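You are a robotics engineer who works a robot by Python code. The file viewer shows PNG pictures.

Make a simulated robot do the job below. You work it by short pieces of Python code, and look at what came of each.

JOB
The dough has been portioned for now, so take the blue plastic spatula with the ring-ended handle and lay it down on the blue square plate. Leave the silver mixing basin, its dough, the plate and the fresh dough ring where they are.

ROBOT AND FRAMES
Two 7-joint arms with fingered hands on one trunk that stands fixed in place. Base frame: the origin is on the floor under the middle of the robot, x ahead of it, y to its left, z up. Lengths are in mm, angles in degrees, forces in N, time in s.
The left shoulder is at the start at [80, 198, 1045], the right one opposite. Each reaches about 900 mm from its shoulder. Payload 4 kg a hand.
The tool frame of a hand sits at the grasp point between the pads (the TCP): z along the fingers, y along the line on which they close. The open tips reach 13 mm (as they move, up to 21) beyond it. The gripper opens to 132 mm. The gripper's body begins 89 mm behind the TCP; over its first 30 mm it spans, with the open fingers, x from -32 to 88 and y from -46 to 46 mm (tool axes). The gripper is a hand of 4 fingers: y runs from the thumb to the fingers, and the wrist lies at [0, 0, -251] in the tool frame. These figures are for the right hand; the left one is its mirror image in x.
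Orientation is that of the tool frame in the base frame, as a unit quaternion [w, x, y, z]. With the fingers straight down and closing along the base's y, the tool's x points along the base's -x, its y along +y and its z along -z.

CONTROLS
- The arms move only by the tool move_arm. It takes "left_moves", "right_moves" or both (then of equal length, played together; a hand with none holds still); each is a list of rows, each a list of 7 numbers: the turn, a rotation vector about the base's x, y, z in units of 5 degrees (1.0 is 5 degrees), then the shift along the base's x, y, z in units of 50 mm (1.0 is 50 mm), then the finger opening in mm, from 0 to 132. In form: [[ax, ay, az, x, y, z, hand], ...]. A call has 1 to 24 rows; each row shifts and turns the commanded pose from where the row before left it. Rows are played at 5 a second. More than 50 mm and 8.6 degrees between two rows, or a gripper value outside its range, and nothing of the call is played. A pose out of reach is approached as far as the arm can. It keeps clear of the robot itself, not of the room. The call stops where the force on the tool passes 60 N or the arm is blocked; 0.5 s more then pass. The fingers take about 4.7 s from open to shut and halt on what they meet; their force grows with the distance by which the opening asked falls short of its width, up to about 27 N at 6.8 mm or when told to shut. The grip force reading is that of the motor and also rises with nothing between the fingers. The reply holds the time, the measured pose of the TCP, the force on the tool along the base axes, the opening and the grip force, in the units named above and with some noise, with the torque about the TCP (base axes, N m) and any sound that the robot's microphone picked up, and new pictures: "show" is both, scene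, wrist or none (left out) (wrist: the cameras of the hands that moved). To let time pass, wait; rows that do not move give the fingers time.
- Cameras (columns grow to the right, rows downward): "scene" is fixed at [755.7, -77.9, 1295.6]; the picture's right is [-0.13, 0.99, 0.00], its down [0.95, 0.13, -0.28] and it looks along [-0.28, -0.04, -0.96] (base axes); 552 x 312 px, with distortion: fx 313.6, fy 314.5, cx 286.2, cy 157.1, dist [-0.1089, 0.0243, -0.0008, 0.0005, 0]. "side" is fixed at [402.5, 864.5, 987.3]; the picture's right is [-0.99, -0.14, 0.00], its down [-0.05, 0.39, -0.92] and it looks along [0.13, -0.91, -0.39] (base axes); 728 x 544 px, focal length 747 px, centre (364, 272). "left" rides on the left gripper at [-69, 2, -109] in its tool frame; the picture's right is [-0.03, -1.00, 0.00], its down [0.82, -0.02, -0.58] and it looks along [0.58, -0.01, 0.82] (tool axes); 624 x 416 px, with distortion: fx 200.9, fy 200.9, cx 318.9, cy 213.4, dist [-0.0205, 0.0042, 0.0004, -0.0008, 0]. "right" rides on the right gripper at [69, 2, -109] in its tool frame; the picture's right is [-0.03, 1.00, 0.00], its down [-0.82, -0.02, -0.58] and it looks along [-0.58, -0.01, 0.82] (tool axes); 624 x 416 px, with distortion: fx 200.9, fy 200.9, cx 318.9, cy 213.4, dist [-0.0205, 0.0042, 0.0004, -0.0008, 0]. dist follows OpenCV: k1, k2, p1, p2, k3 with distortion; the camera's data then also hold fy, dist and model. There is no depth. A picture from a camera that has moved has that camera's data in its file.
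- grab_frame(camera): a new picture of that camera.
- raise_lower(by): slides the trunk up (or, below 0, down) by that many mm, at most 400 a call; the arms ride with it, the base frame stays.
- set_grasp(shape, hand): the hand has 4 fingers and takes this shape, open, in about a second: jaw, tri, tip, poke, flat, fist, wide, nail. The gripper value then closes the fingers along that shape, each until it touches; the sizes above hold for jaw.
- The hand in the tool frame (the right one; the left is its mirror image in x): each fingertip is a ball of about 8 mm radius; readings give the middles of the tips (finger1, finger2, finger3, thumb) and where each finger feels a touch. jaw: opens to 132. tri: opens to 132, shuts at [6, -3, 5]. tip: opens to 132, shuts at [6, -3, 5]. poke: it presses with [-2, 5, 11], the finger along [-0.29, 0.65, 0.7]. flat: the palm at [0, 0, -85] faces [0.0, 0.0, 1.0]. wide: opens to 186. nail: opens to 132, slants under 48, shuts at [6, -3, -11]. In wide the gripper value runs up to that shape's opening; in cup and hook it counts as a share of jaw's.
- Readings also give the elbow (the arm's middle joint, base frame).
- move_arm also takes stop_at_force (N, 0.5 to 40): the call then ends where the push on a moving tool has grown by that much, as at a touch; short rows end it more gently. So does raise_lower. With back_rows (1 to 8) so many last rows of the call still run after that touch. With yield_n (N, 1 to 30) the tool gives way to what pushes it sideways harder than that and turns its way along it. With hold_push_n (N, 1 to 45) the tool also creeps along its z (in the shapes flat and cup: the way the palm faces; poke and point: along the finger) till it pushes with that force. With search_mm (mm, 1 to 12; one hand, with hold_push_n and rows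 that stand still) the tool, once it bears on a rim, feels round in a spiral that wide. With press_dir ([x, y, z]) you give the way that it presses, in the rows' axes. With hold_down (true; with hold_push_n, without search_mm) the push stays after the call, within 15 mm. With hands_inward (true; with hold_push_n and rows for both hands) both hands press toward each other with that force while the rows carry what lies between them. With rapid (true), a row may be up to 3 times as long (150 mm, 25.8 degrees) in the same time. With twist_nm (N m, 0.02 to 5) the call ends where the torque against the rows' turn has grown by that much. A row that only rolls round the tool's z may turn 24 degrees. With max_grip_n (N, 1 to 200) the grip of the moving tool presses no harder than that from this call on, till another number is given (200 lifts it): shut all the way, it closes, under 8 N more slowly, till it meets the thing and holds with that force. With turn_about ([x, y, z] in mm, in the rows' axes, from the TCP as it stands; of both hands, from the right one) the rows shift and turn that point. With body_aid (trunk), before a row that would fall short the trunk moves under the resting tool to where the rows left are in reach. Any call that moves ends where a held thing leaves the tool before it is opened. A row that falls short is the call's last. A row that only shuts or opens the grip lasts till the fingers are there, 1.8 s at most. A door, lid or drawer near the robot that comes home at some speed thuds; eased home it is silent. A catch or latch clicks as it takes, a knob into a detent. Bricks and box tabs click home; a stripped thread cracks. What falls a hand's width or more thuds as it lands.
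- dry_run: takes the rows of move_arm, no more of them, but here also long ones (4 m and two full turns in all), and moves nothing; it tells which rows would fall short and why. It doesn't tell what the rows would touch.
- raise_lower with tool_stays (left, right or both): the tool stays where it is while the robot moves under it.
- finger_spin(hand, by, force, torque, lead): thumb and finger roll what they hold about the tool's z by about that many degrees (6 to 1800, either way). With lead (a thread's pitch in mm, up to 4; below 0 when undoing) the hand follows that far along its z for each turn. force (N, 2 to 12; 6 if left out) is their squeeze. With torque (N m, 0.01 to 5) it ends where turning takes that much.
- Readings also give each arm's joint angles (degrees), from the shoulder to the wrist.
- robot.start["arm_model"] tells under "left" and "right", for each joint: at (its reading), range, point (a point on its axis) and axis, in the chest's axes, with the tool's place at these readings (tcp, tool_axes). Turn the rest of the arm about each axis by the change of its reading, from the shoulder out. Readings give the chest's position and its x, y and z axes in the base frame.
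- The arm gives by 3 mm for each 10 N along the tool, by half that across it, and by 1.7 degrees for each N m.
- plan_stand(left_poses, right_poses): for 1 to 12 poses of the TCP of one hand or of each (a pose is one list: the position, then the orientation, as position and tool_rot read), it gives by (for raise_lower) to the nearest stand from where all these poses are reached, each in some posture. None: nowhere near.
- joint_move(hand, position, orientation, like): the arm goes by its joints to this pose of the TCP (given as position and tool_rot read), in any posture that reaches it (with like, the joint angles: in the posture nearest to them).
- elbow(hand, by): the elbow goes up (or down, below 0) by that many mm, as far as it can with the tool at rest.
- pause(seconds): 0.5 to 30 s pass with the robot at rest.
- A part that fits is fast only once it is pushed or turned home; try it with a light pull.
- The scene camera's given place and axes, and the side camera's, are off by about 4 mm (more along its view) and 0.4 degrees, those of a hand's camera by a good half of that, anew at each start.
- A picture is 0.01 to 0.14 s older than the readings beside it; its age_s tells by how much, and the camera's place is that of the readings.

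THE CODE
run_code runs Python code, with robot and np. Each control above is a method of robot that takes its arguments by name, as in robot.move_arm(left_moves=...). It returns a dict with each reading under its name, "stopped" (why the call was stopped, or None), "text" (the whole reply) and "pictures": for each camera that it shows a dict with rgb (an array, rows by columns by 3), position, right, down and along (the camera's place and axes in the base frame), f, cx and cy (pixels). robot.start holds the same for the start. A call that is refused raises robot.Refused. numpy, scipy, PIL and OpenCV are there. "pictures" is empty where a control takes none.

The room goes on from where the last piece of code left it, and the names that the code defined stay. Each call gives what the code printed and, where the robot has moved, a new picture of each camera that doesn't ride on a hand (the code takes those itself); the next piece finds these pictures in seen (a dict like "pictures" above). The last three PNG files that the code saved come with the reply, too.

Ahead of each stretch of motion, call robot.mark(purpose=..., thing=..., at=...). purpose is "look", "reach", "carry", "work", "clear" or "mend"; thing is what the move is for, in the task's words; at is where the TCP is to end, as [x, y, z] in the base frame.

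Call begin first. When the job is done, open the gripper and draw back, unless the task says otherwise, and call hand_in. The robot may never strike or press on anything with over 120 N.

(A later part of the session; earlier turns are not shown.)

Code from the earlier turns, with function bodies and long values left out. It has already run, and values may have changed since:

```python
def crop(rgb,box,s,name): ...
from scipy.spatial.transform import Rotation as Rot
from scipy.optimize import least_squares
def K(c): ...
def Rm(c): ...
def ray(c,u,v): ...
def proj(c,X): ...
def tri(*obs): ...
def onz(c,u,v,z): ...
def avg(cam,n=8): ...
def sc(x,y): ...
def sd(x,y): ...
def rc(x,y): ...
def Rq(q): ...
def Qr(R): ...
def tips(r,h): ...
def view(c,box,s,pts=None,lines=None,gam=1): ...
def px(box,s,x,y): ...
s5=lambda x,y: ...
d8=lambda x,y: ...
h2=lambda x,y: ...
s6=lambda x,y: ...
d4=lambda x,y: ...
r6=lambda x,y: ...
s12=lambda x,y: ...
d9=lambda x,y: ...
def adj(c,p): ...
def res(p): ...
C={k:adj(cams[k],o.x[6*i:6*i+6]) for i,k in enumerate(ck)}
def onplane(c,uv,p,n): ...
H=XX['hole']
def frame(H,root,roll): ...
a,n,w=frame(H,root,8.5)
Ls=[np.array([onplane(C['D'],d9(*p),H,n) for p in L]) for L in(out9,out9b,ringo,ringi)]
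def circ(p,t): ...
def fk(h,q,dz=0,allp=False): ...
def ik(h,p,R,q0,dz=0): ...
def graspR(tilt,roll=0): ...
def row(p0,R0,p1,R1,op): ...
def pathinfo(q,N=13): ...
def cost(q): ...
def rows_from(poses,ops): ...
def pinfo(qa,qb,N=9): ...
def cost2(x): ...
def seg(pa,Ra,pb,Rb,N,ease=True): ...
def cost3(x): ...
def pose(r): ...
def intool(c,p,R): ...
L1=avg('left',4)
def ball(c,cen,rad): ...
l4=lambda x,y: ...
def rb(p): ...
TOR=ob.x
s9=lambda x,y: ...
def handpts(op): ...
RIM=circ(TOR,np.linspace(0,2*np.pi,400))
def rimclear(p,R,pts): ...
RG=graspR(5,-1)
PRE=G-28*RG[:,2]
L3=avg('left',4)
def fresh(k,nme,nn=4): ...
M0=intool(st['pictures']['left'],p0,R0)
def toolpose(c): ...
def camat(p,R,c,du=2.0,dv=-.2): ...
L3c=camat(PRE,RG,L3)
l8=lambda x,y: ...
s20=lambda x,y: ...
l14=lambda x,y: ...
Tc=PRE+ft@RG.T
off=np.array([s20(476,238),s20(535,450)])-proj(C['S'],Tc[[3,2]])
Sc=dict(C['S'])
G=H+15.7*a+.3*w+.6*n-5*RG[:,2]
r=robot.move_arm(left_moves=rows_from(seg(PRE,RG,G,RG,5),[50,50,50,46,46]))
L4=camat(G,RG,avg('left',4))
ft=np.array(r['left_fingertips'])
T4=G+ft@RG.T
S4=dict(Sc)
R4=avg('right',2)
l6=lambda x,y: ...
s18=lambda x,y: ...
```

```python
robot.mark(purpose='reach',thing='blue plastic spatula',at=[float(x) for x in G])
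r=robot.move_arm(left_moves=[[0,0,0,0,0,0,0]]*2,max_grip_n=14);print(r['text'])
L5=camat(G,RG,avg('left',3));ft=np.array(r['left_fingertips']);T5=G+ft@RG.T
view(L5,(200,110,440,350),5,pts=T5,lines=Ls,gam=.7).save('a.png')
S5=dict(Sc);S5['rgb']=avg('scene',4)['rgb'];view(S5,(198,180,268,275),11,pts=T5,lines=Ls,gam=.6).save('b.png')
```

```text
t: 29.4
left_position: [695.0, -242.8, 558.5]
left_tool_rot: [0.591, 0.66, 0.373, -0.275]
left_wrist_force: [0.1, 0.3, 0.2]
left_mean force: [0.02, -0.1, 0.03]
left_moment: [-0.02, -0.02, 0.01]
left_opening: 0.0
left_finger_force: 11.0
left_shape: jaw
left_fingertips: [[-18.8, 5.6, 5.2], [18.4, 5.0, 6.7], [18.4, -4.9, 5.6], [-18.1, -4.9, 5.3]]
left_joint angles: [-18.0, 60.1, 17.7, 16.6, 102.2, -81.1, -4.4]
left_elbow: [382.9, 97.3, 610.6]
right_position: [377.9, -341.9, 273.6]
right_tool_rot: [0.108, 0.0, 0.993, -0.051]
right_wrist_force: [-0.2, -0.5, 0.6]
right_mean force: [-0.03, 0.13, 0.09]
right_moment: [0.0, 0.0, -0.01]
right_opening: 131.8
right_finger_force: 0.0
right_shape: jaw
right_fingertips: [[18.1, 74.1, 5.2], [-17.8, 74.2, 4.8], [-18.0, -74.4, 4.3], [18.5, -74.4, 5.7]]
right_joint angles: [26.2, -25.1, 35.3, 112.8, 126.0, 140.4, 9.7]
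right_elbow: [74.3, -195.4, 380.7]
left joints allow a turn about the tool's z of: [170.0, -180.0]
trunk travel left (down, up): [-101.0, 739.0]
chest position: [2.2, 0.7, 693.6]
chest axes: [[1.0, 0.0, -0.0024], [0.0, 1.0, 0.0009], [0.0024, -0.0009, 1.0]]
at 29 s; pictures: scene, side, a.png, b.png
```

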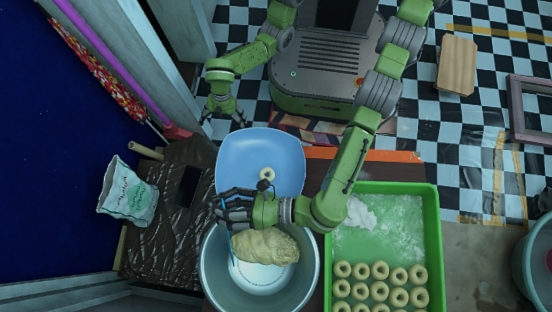

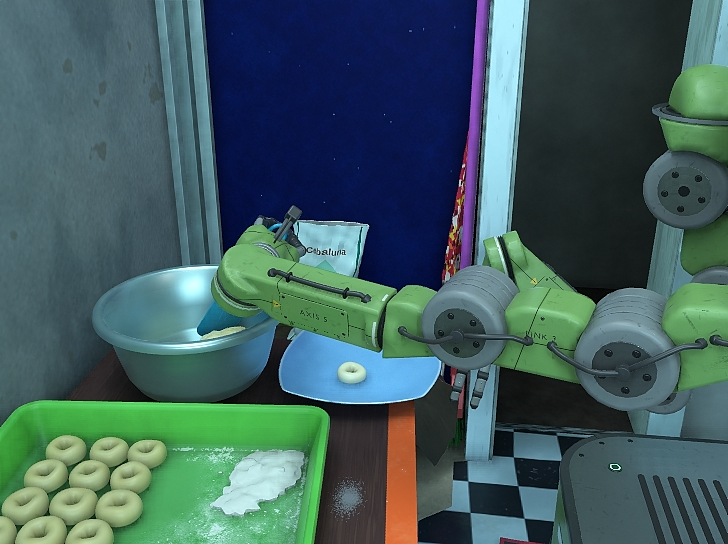

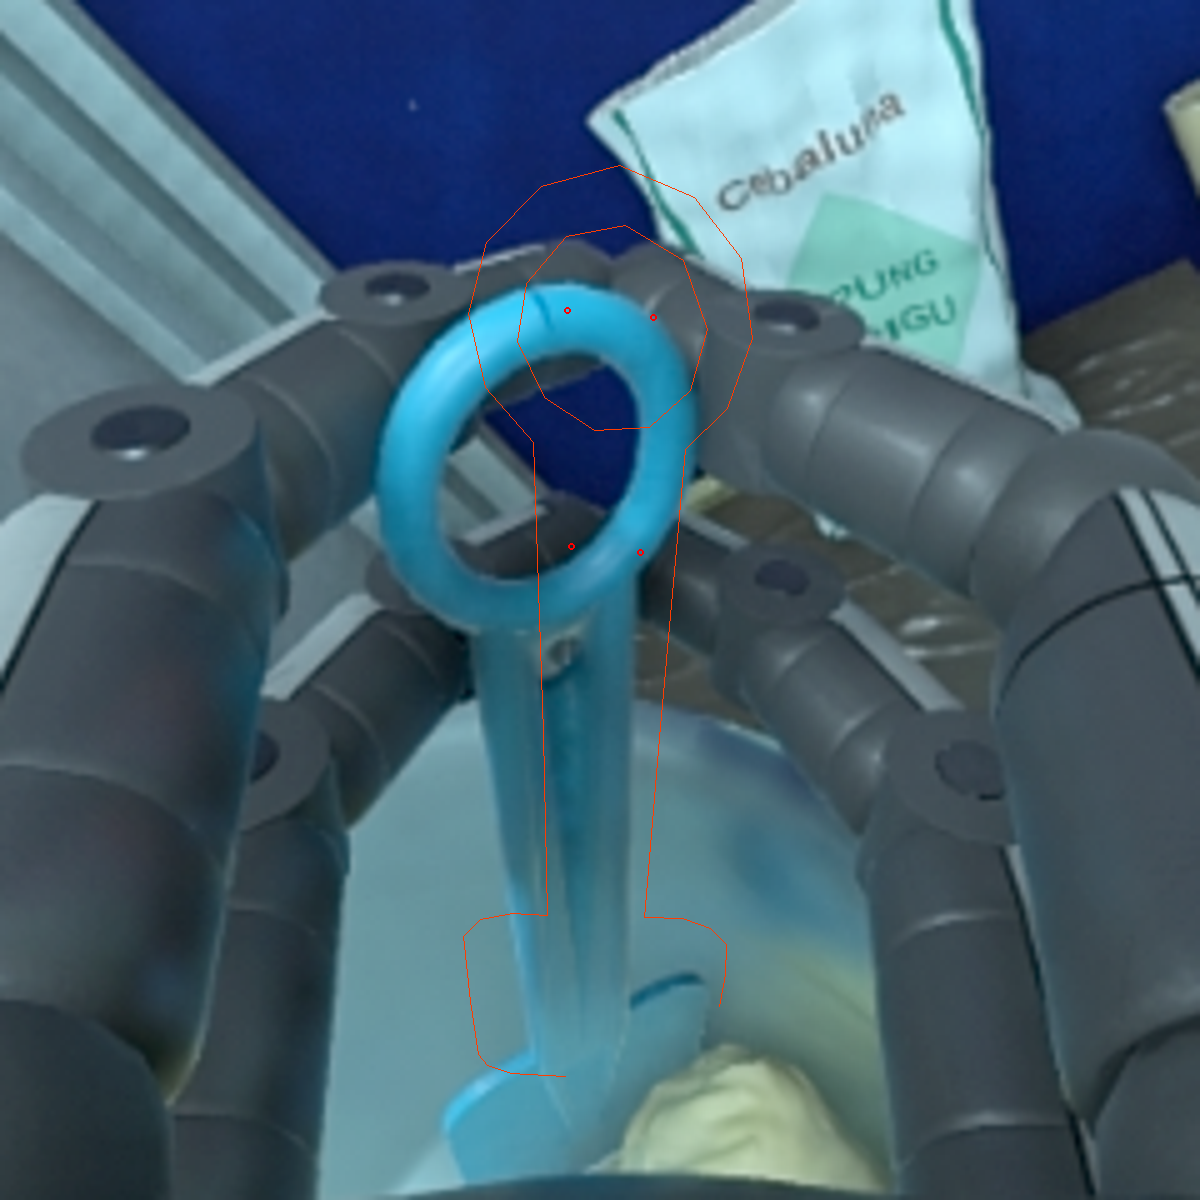

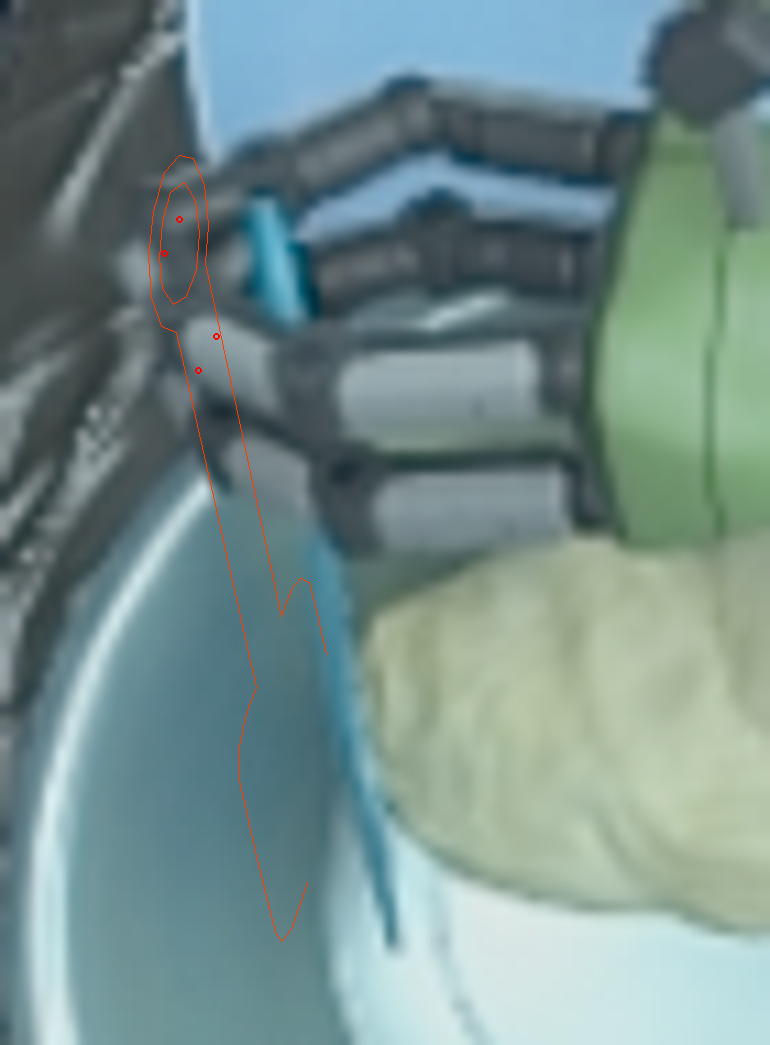

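```python
D5=fresh('D','side',6);S5['rgb']=avg('scene',8)['rgb'];L5=camat(G,RG,avg('left',4))
tt_=np.linspace(0,2*np.pi,25)
MOD=[np.c_[-2+20*np.cos(tt_),17.8*np.sin(tt_)],np.array([[15,10.6],[141,10.3],[141,20],[150,30],[218,30],[228.5,20],[228.5,-20],[218,-30],[150,-30],[141,-20],[141,-10.3],[15,-10.6]]),np.c_[27+3*np.cos(tt_),3*np.sin(tt_)]]
def model(Hs,F): return [Hs+m@F[:,:2].T for m in MOD]
F0=np.array([a,w,-n]).T
l5=lambda x,y:px((200,110),5,x,y); s11=lambda x,y:px((198,180),11,x,y)
obs=[(L5,(-2,0),l5(538,462)),(L5,(27,0),l5(558,655)),(L5,(141,10.3),l5(535,1052)),(L5,(141,-10.3),l5(630,1000)),(L5,(144,27),l5(447,1110)),(L5,(144,-27),l5(705,980)),(L5,(-19,0),l5(543,312)),
(S5,(-2,0),s11(280,268)),(S5,(226,27),s11(395,950)),(S5,(146,29),s11(345,745)),(D5,(226,27),(197,331))]
def rs_(x):
    F=F0@Rot.from_rotvec(x[3:]).as_matrix(); return np.concatenate([proj(c,H+x[:3]+F[:,:2]@np.array(m))[0]-uv for c,m,uv in obs])
o=least_squares(rs_,[0,20,0,.4,0,0],loss='soft_l1');print(o.x[:3],np.degrees(o.x[3:]),o.fun.round(1))
H5=H+o.x[:3];F5=F0@Rot.from_rotvec(o.x[3:]).as_matrix();print(H5,F5.T,'in tool',RG.T@(H5-G),(RG.T@F5).T)
M5=model(H5,F5);print(M5[1].round())
edge=np.array([H5+F5[:,:2]@[s,-10.3] for s in range(20,141,4)]);print('lower edge to rim',(np.linalg.norm(edge[:,None]-RIM[None],axis=2).min()-TOR[4]).round(1))
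edge=np.array([H+F0[:,:2]@[s,-10.3] for s in range(20,141,4)]);print('before',(np.linalg.norm(edge[:,None]-RIM[None],axis=2).min()-TOR[4]).round(1))
view(L5,(200,110,440,350),5,lines=M5,gam=.7).save('a.png');view(S5,(190,180,330,312),8,lines=M5,gam=.7).save('b.png');view(D5,(180,200,320,350),8,lines=M5,gam=.7).save('c.png')
```

```text
[ 3.266 31.121  8.266] [-24.87   -2.463  -2.424] [ 1.7  0.3  0.1  0.1 -0.5 -0.4  0.1  1.   0.7 -3.3 -0.1 -0.7 -1.3 -0.5
  3.  -0.   1.3 -0.   3.8  3.1 -1.8  0.5]
[ 689.164 -218.377  578.699] [[ 0.55   0.029 -0.835]
 [ 0.764  0.387  0.516]
 [ 0.338 -0.922  0.191]] in tool [-15.351   6.462 -27.423] [[ 0.99  -0.033  0.137]
 [ 0.085  0.914 -0.398]
 [-0.112  0.405  0.907]]
[[ 706. -214.  572.]
 [ 775. -210.  466.]
 [ 782. -207.  471.]
 [ 795. -202.  469.]
 [ 832. -201.  412.]
 [ 830. -204.  398.]
 [ 800. -220.  378.]
 [ 786. -224.  381.]
 [ 749. -226.  438.]
 [ 751. -222.  451.]
 [ 759. -218.  456.]
 [ 689. -222.  561.]]
lower edge to rim 20.6
before 0.9
at 29 s; pictures: a.png, b.png, c.png
```

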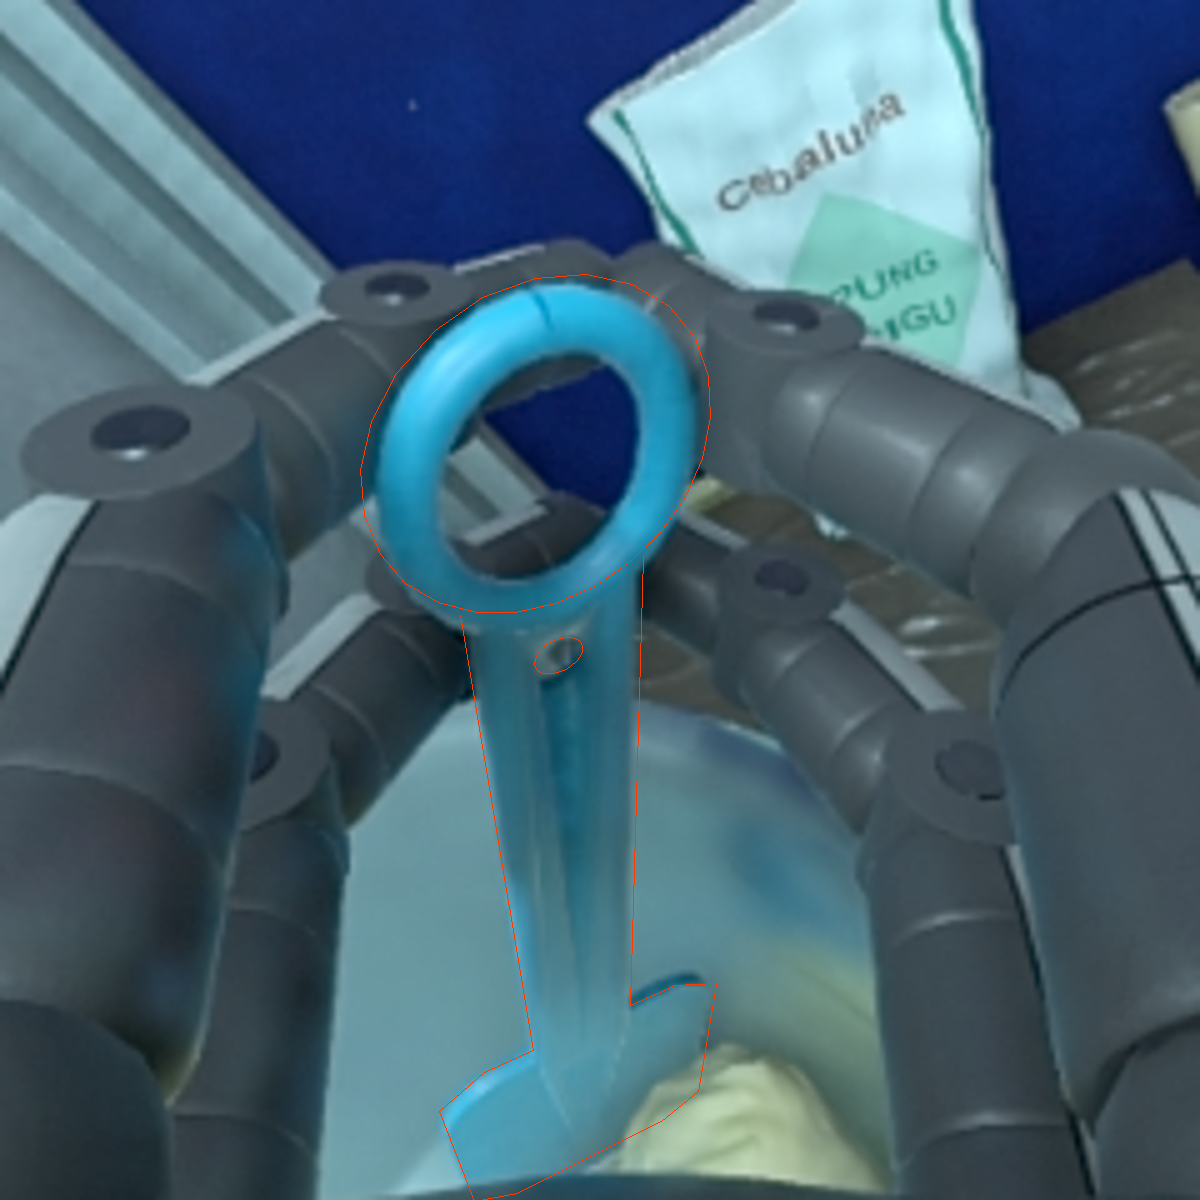

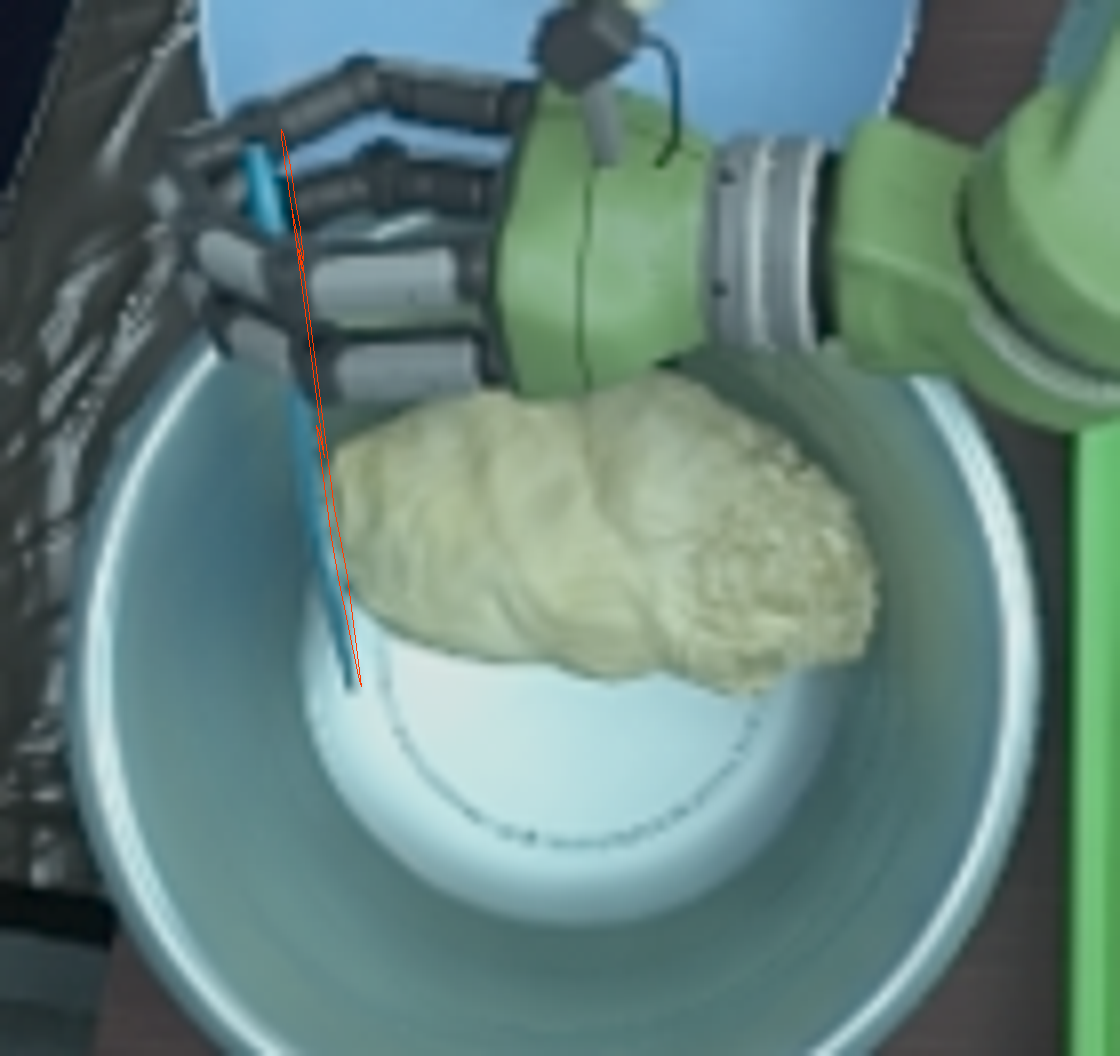

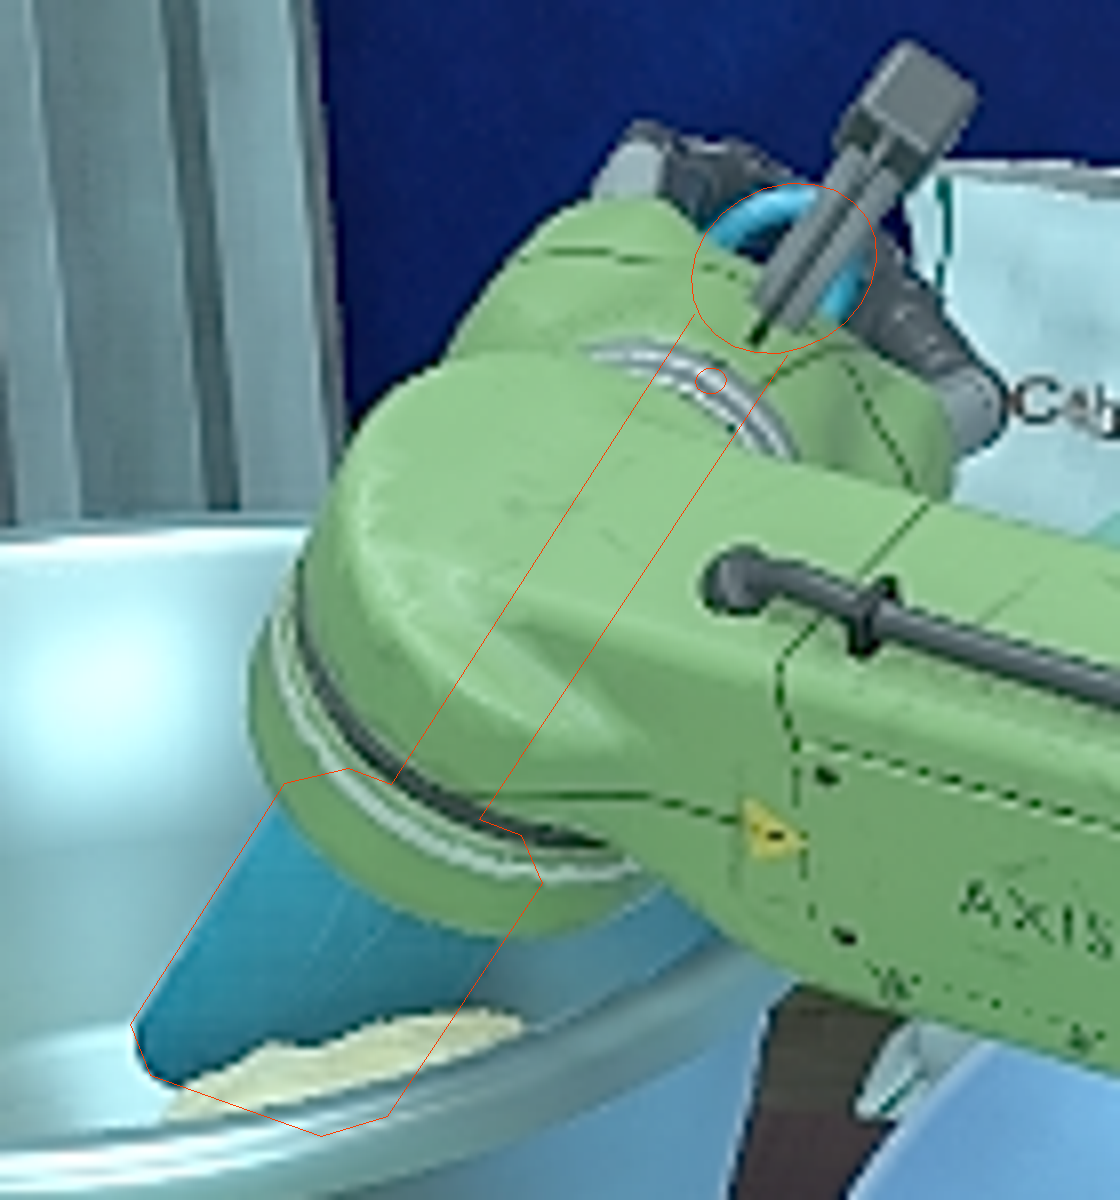

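```python
def fitpose(obs,Hs,Fs):
    def rs_(x):
        F=Fs@Rot.from_rotvec(x[3:]).as_matrix(); return np.concatenate([wt*(proj(c,Hs+x[:3]+F[:,:2]@np.array(m))[0]-uv) for c,m,uv,wt in obs])
    o=least_squares(rs_,np.zeros(6),loss='soft_l1');print('res',o.fun.round(1))
    return Hs+o.x[:3],Fs@Rot.from_rotvec(o.x[3:]).as_matrix()
wts=[.5,.5,.15,.15,.15,.15,.3,2,1,1,1]
H5,F5=fitpose([o_+(wt,) for o_,wt in zip(obs,wts)]+[(D5,(-2,0),px((180,200),8,785,272),1)],H5,F5)
print(H5,F5.T,'in tool',RG.T@(H5-G),np.degrees(Rot.from_matrix(F0.T@F5).as_rotvec()))
M5=model(H5,F5);print(M5[1].round());print(model(H,F0)[1].round())
def rimgap(Hs,F):
    e=np.array([Hs+F[:,:2]@[s,ww] for s in range(20,141,3) for ww in(-10.3,10.3)]);return (np.linalg.norm(e[:,None]-RIM[None],axis=2).min()-TOR[4]).round(1)
print(rimgap(H5,F5))
view(L5,(200,110,440,350),5,lines=M5,gam=.7).save('a.png');view(S5,(190,180,280,280),10,lines=M5,gam=.7).save('b.png')
print([k for k in r.keys() if 'left' in k])
```

```text
res [ 0.9 -0.8  0.4 -1.4  0.2 -0.7  0.3  0.1  0.3 -1.6  0.5  0.3 -0.5 -0.3
  2.2  1.2 -0.9 -0.3  0.9  3.3 -0.6  0.6 -0.5 -0.1]
[ 690.882 -222.987  576.392] [[ 0.538  0.041 -0.842]
 [ 0.817  0.219  0.533]
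 [ 0.206 -0.975  0.085]] in tool [-13.273   6.633 -22.405] [-14.74   -1.89   -2.905]
[[ 708. -220.  569.]
 [ 775. -215.  463.]
 [ 783. -213.  468.]
 [ 796. -210.  466.]
 [ 833. -208.  409.]
 [ 830. -209.  395.]
 [ 798. -218.  373.]
 [ 784. -221.  377.]
 [ 747. -223.  434.]
 [ 750. -222.  447.]
 [ 758. -220.  452.]
 [ 690. -225.  558.]]
[[ 703. -249.  564.]
 [ 776. -239.  462.]
 [ 783. -239.  467.]
 [ 797. -239.  466.]
 [ 836. -234.  410.]
 [ 834. -232.  396.]
 [ 801. -231.  373.]
 [ 787. -231.  376.]
 [ 748. -237.  431.]
 [ 751. -238.  444.]
 [ 759. -238.  450.]
 [ 686. -248.  552.]]
18.2
['left_position', 'left_tool_rot', 'left_wrist_force', 'left_mean force', 'left_moment', 'left_opening', 'left_finger_force', 'left_shape', 'left_fingertips', 'left_joint angles', 'left_elbow', "left joints allow a turn about the tool's z of", 'trunk travel left (down, up)']
at 29 s; pictures: a.png, b.png
```

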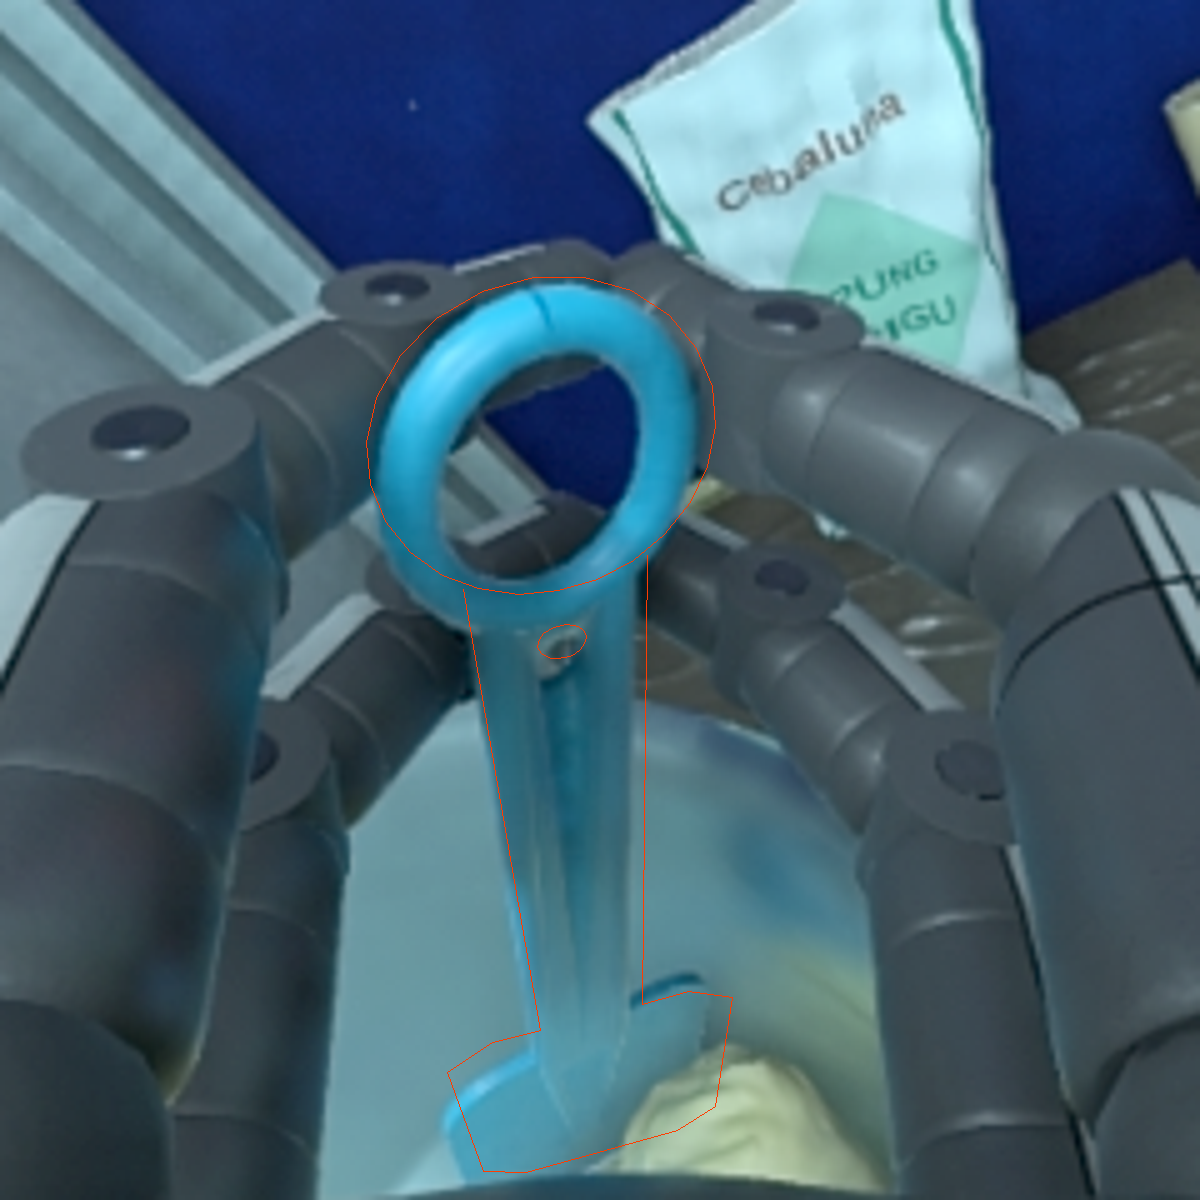

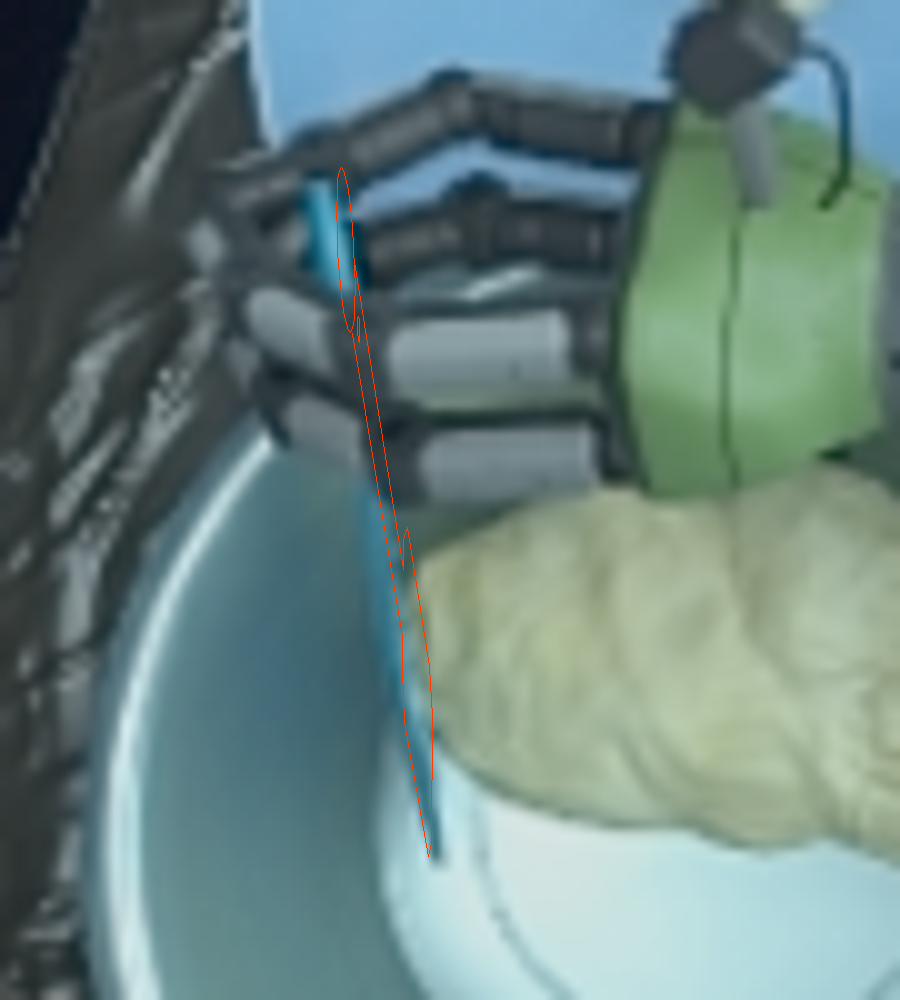

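```python
piv=np.array([795,-225,373.]);Rx=Rot.from_euler('x',8,degrees=True).as_matrix()
G2=piv+Rx@(G-piv)+[-1,0,1];RG2=Rot.from_euler('z',2,degrees=True).as_matrix()@Rx@RG
print(G2,G2-251*RG2[:,2],np.linalg.norm(G2-251*RG2[:,2]-[81,198,694]),rimclear(G2,RG2,handpts(0)),rimclear(G2,RG2,handpts(60)))
rw=rows_from(seg(G,RG,G2,RG2,7),[0]*7);t=robot.dry_run(left_moves=rw)['text'];print(t);assert t.startswith('every')
robot.mark(purpose='mend',thing='blue plastic spatula',at=[float(x) for x in G2])
r=robot.move_arm(left_moves=rw,stop_at_force=4);print(r['text'])
def look(p,R,lines=None,box=(200,110,440,350),sbox=(185,170,285,280)):
    L=camat(p,R,avg('left',3));S_=dict(Sc);S_['rgb']=avg('scene',6)['rgb'];D_=fresh('D','side',4)
    view(L,box,5,lines=lines,gam=.7).save('a.png');view(S_,sbox,10,lines=lines,gam=.7).save('b.png');view(D_,(180,200,320,350),8,lines=lines,gam=.7).save('c.png');return L,S_,D_
L6,S6,D6=look(G2,RG2)
```

```text
[ 693.793 -268.418  555.338] [665.915 -29.249 626.204] 631.1612130900838 (np.float64(27.6), array([ 18., -44., -48.])) (np.float64(26.7), array([ 18., -56., -48.]))
every row is in reach
left fingertips at the last pose, as now bent (base frame): [[689.0, -278.0, 570.0], [709.0, -268.0, 541.0], [700.0, -268.0, 536.0], [680.0, -277.0, 564.0]]
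t: 31.3
left_position: [693.1, -267.9, 554.4]
left_tool_rot: [0.551, 0.693, 0.401, -0.237]
left_wrist_force: [0.2, 0.3, 0.5]
left_moment: [0.0, -0.01, -0.02]
left_opening: 0.0
left_finger_force: 3.3
left_shape: jaw
left_fingertips: [[-17.9, 7.5, 4.6], [18.7, 5.6, 4.6], [18.2, -6.3, 5.3], [-18.2, -5.9, 5.5]]
left_joint angles: [-21.0, 60.9, 19.8, 17.7, 90.2, -78.3, 2.6]
left_elbow: [375.8, 85.7, 617.3]
right_position: [377.9, -341.9, 273.6]
right_tool_rot: [0.108, 0.0, 0.993, -0.05]
right_wrist_force: [-0.1, -0.2, 0.3]
right_moment: [-0.02, -0.03, 0.04]
right_opening: 131.8
right_finger_force: 0.1
right_shape: jaw
right_fingertips: [[18.1, 74.1, 5.2], [-17.8, 74.2, 4.8], [-18.0, -74.4, 4.3], [18.5, -74.4, 5.7]]
right_joint angles: [26.2, -25.3, 36.0, 112.7, 125.4, 141.2, 9.2]
right_elbow: [78.4, -192.9, 380.8]
left joints allow a turn about the tool's z of: [180.0, -170.0]
trunk travel left (down, up): [-101.0, 739.0]
chest position: [3.0, -0.8, 690.5]
chest axes: [[1.0, 0.0, -0.0025], [0.0, 1.0, 0.001], [0.0025, -0.001, 1.0]]
at 31 s; pictures: scene, side, a.png, b.png, c.png
```

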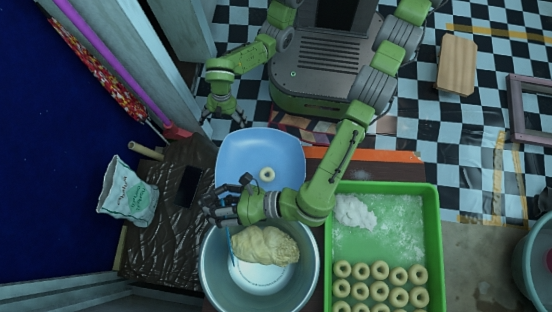

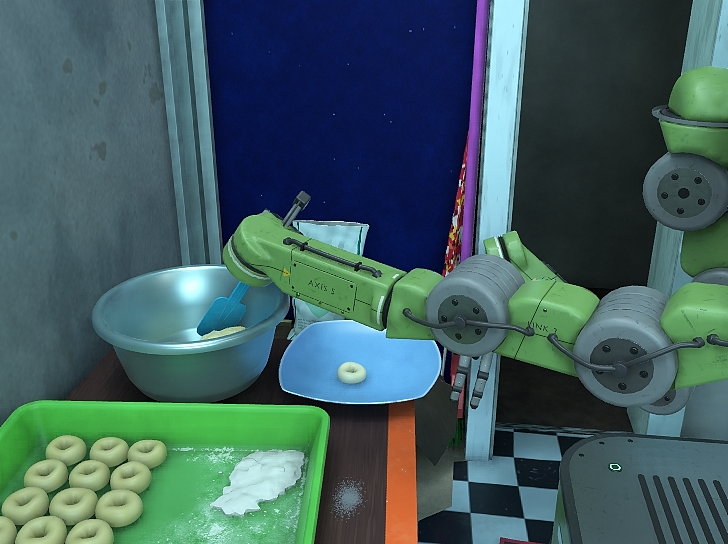

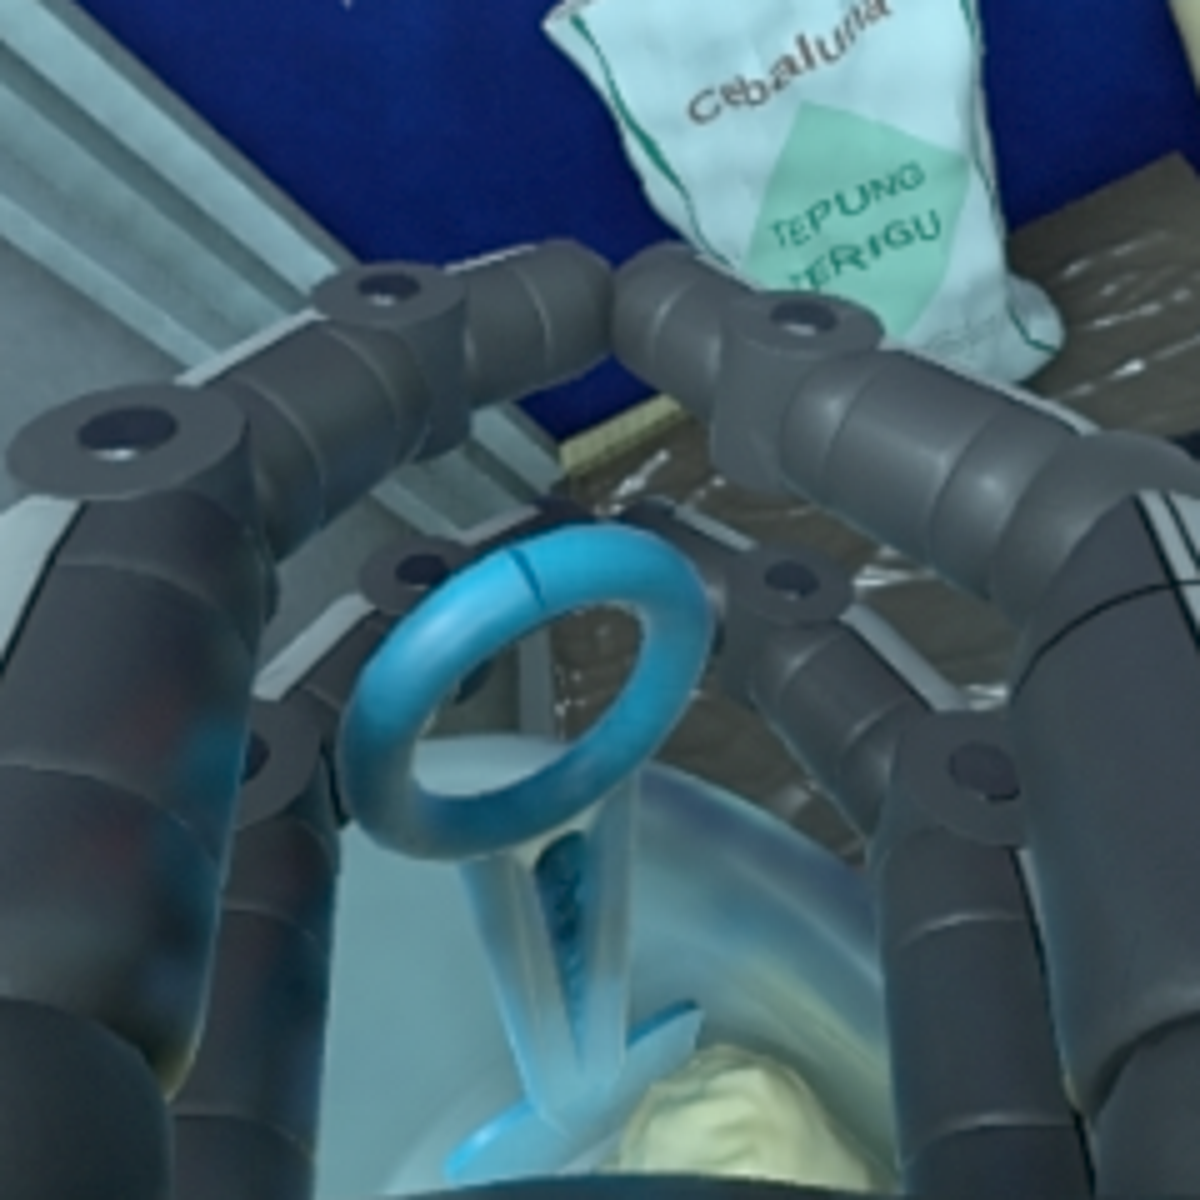

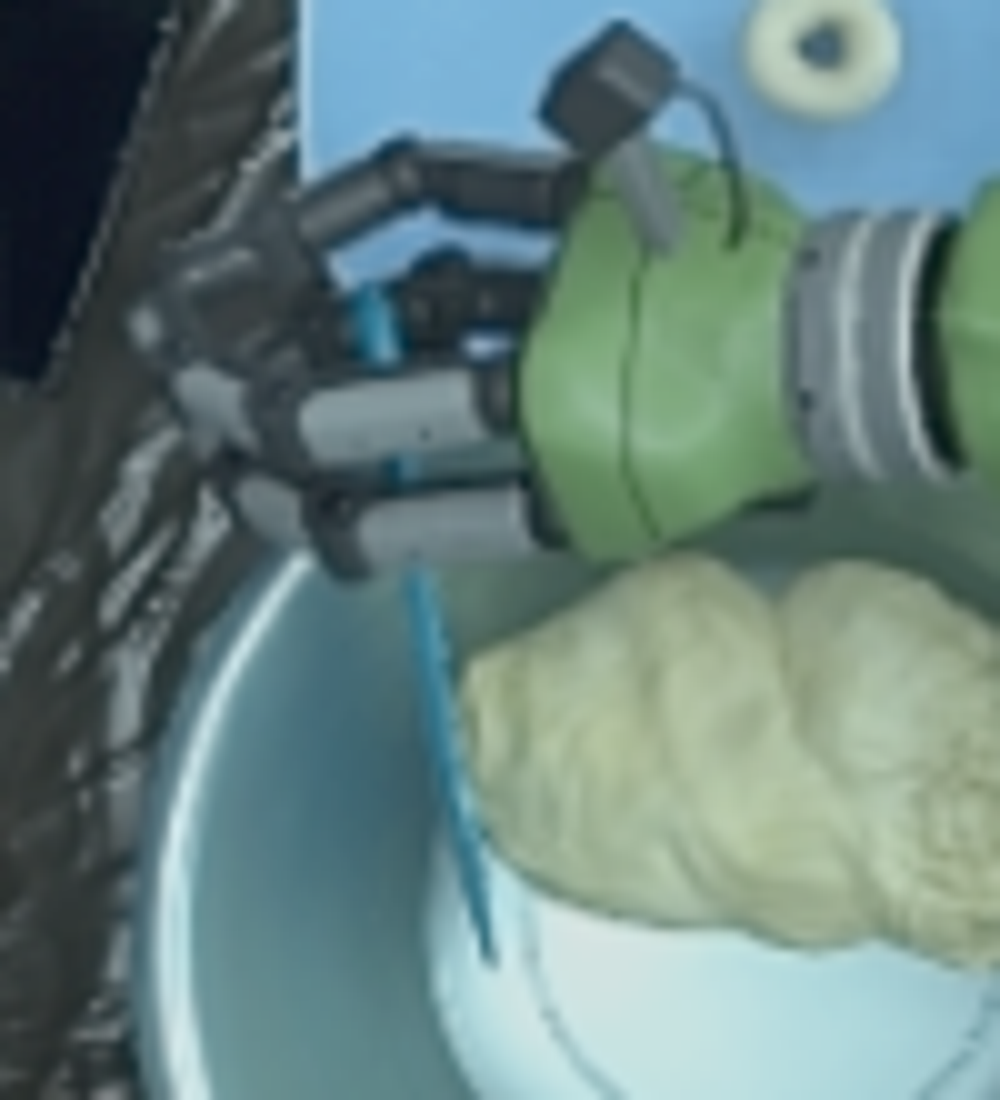

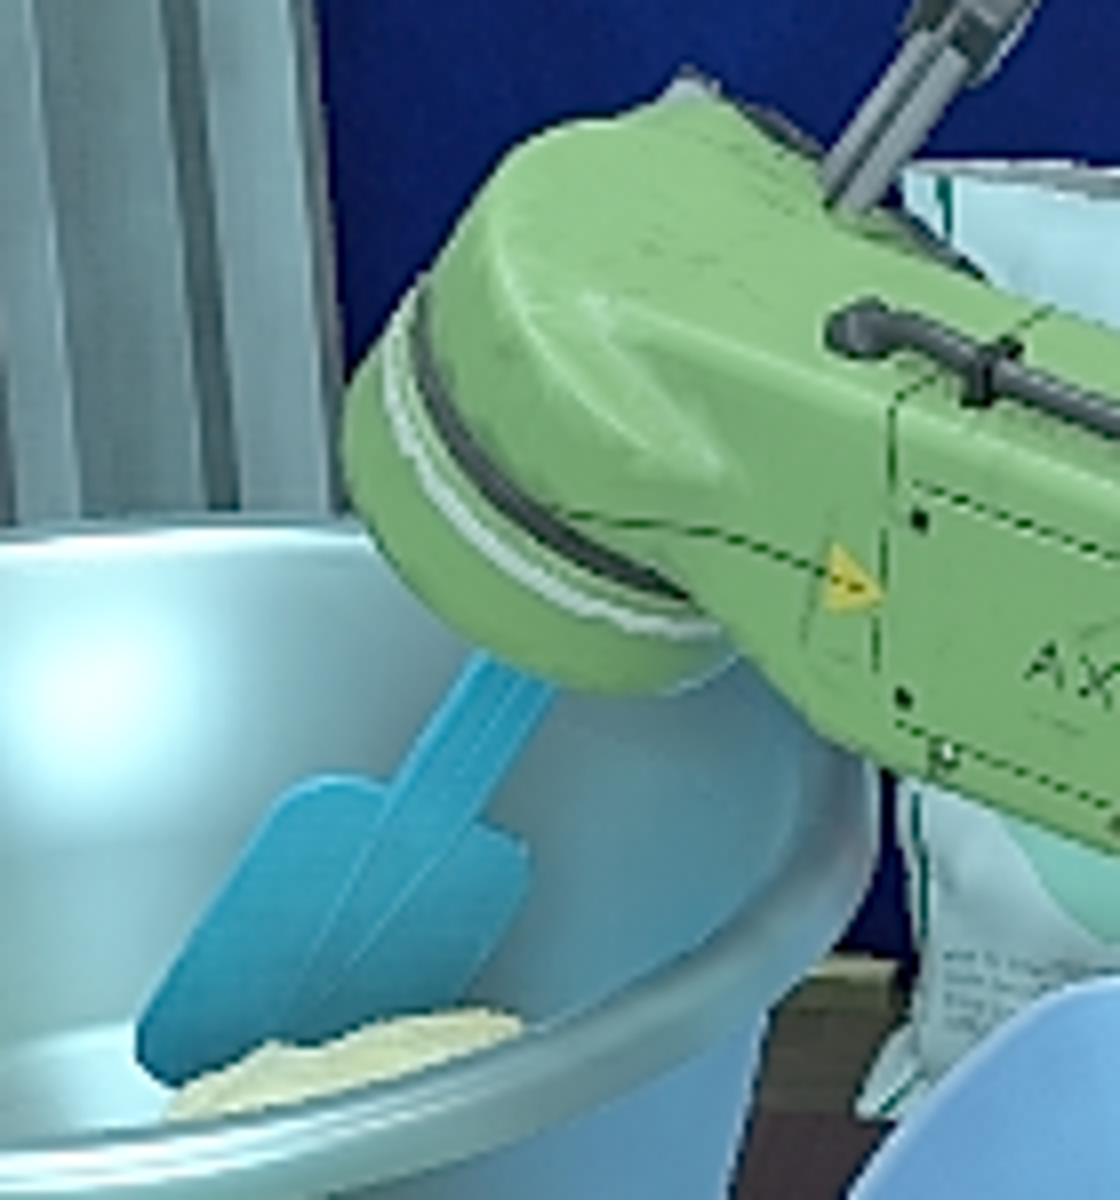

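```python
zt=RG2[:,2];yt=RG2[:,1]
pts=[G2,G2+2*yt,G2+4*yt-2*zt,G2+5*yt-6*zt,G2+6*yt-14*zt,G2+6*yt-28*zt,G2+6*yt-48*zt,G2+6*yt-74*zt,G2+5*yt-106*zt]
PARK=np.array([615,40,625.]); A=pts[-1]
for t in(.17,.36,.55,.73,.87,.96,1): pts.append((1-t)**2*A+2*t*(1-t)*(A-100*zt)+t*t*PARK)
rw=[[0,0,0,0,0,0,60]]+rows_from([(x,RG2) for x in pts],[60]*(len(pts)-1))
print([rimclear(x,RG2,handpts(60))[0] for x in pts])
t=robot.dry_run(left_moves=rw)['text'];print(t);assert t.startswith('every')
robot.mark(purpose='mend',thing='blue plastic spatula',at=[float(x) for x in PARK])
r=robot.move_arm(left_moves=rw);print(r['text'])
L7,S7,D7=look(PARK,RG2)
view(S7,(200,185,250,275),12).save('b.png');view(D7,(190,210,310,345),9).save('c.png');view(L7,(240,20,400,180),7).save('a.png')
```

```text
[np.float64(26.7), np.float64(26.7), np.float64(26.8), np.float64(27.0), np.float64(27.8), np.float64(29.3), np.float64(31.8), np.float64(37.4), np.float64(45.5), np.float64(55.2), np.float64(66.0), np.float64(81.4), np.float64(103.5), np.float64(125.9), np.float64(142.5), np.float64(149.8)]
every row is in reach
left fingertips at the last pose, as now bent (base frame): [[611.0, 32.0, 640.0], [630.0, 41.0, 612.0], [620.0, 42.0, 605.0], [600.0, 32.0, 633.0]]
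t: 35.6
left_position: [613.9, 42.3, 621.3]
left_tool_rot: [0.552, 0.692, 0.401, -0.236]
left_wrist_force: [0.6, -0.4, -0.1]
left_moment: [0.03, 0.02, 0.03]
left_opening: 60.7
left_finger_force: 0.1
left_shape: jaw
left_fingertips: [[-18.1, 38.0, 6.5], [17.9, 37.5, 4.9], [18.0, -37.7, 5.1], [-18.0, -38.0, 4.9]]
left_joint angles: [9.6, 21.6, 66.7, 32.8, 121.4, -125.2, 36.9]
left_elbow: [304.5, 234.8, 567.5]
right_position: [378.0, -341.6, 273.9]
right_tool_rot: [0.108, 0.0, 0.993, -0.051]
right_wrist_force: [-0.4, 0.1, -0.7]
right_moment: [0.0, 0.0, -0.03]
right_opening: 131.8
right_finger_force: 0.0
right_shape: jaw
right_fingertips: [[18.1, 74.1, 5.2], [-17.8, 74.2, 4.8], [-18.0, -74.4, 4.3], [18.5, -74.4, 5.7]]
right_joint angles: [26.1, -25.3, 36.0, 112.7, 125.4, 141.2, 9.2]
right_elbow: [80.6, -196.1, 382.8]
left joints allow a turn about the tool's z of: [220.0, -140.0]
trunk travel left (down, up): [-101.0, 739.0]
chest position: [1.5, -0.5, 691.3]
chest axes: [[1.0, 0.0, -0.0021], [0.0, 1.0, 0.0001], [0.0021, -0.0001, 1.0]]
at 36 s; pictures: scene, side, b.png, c.png, a.png
```

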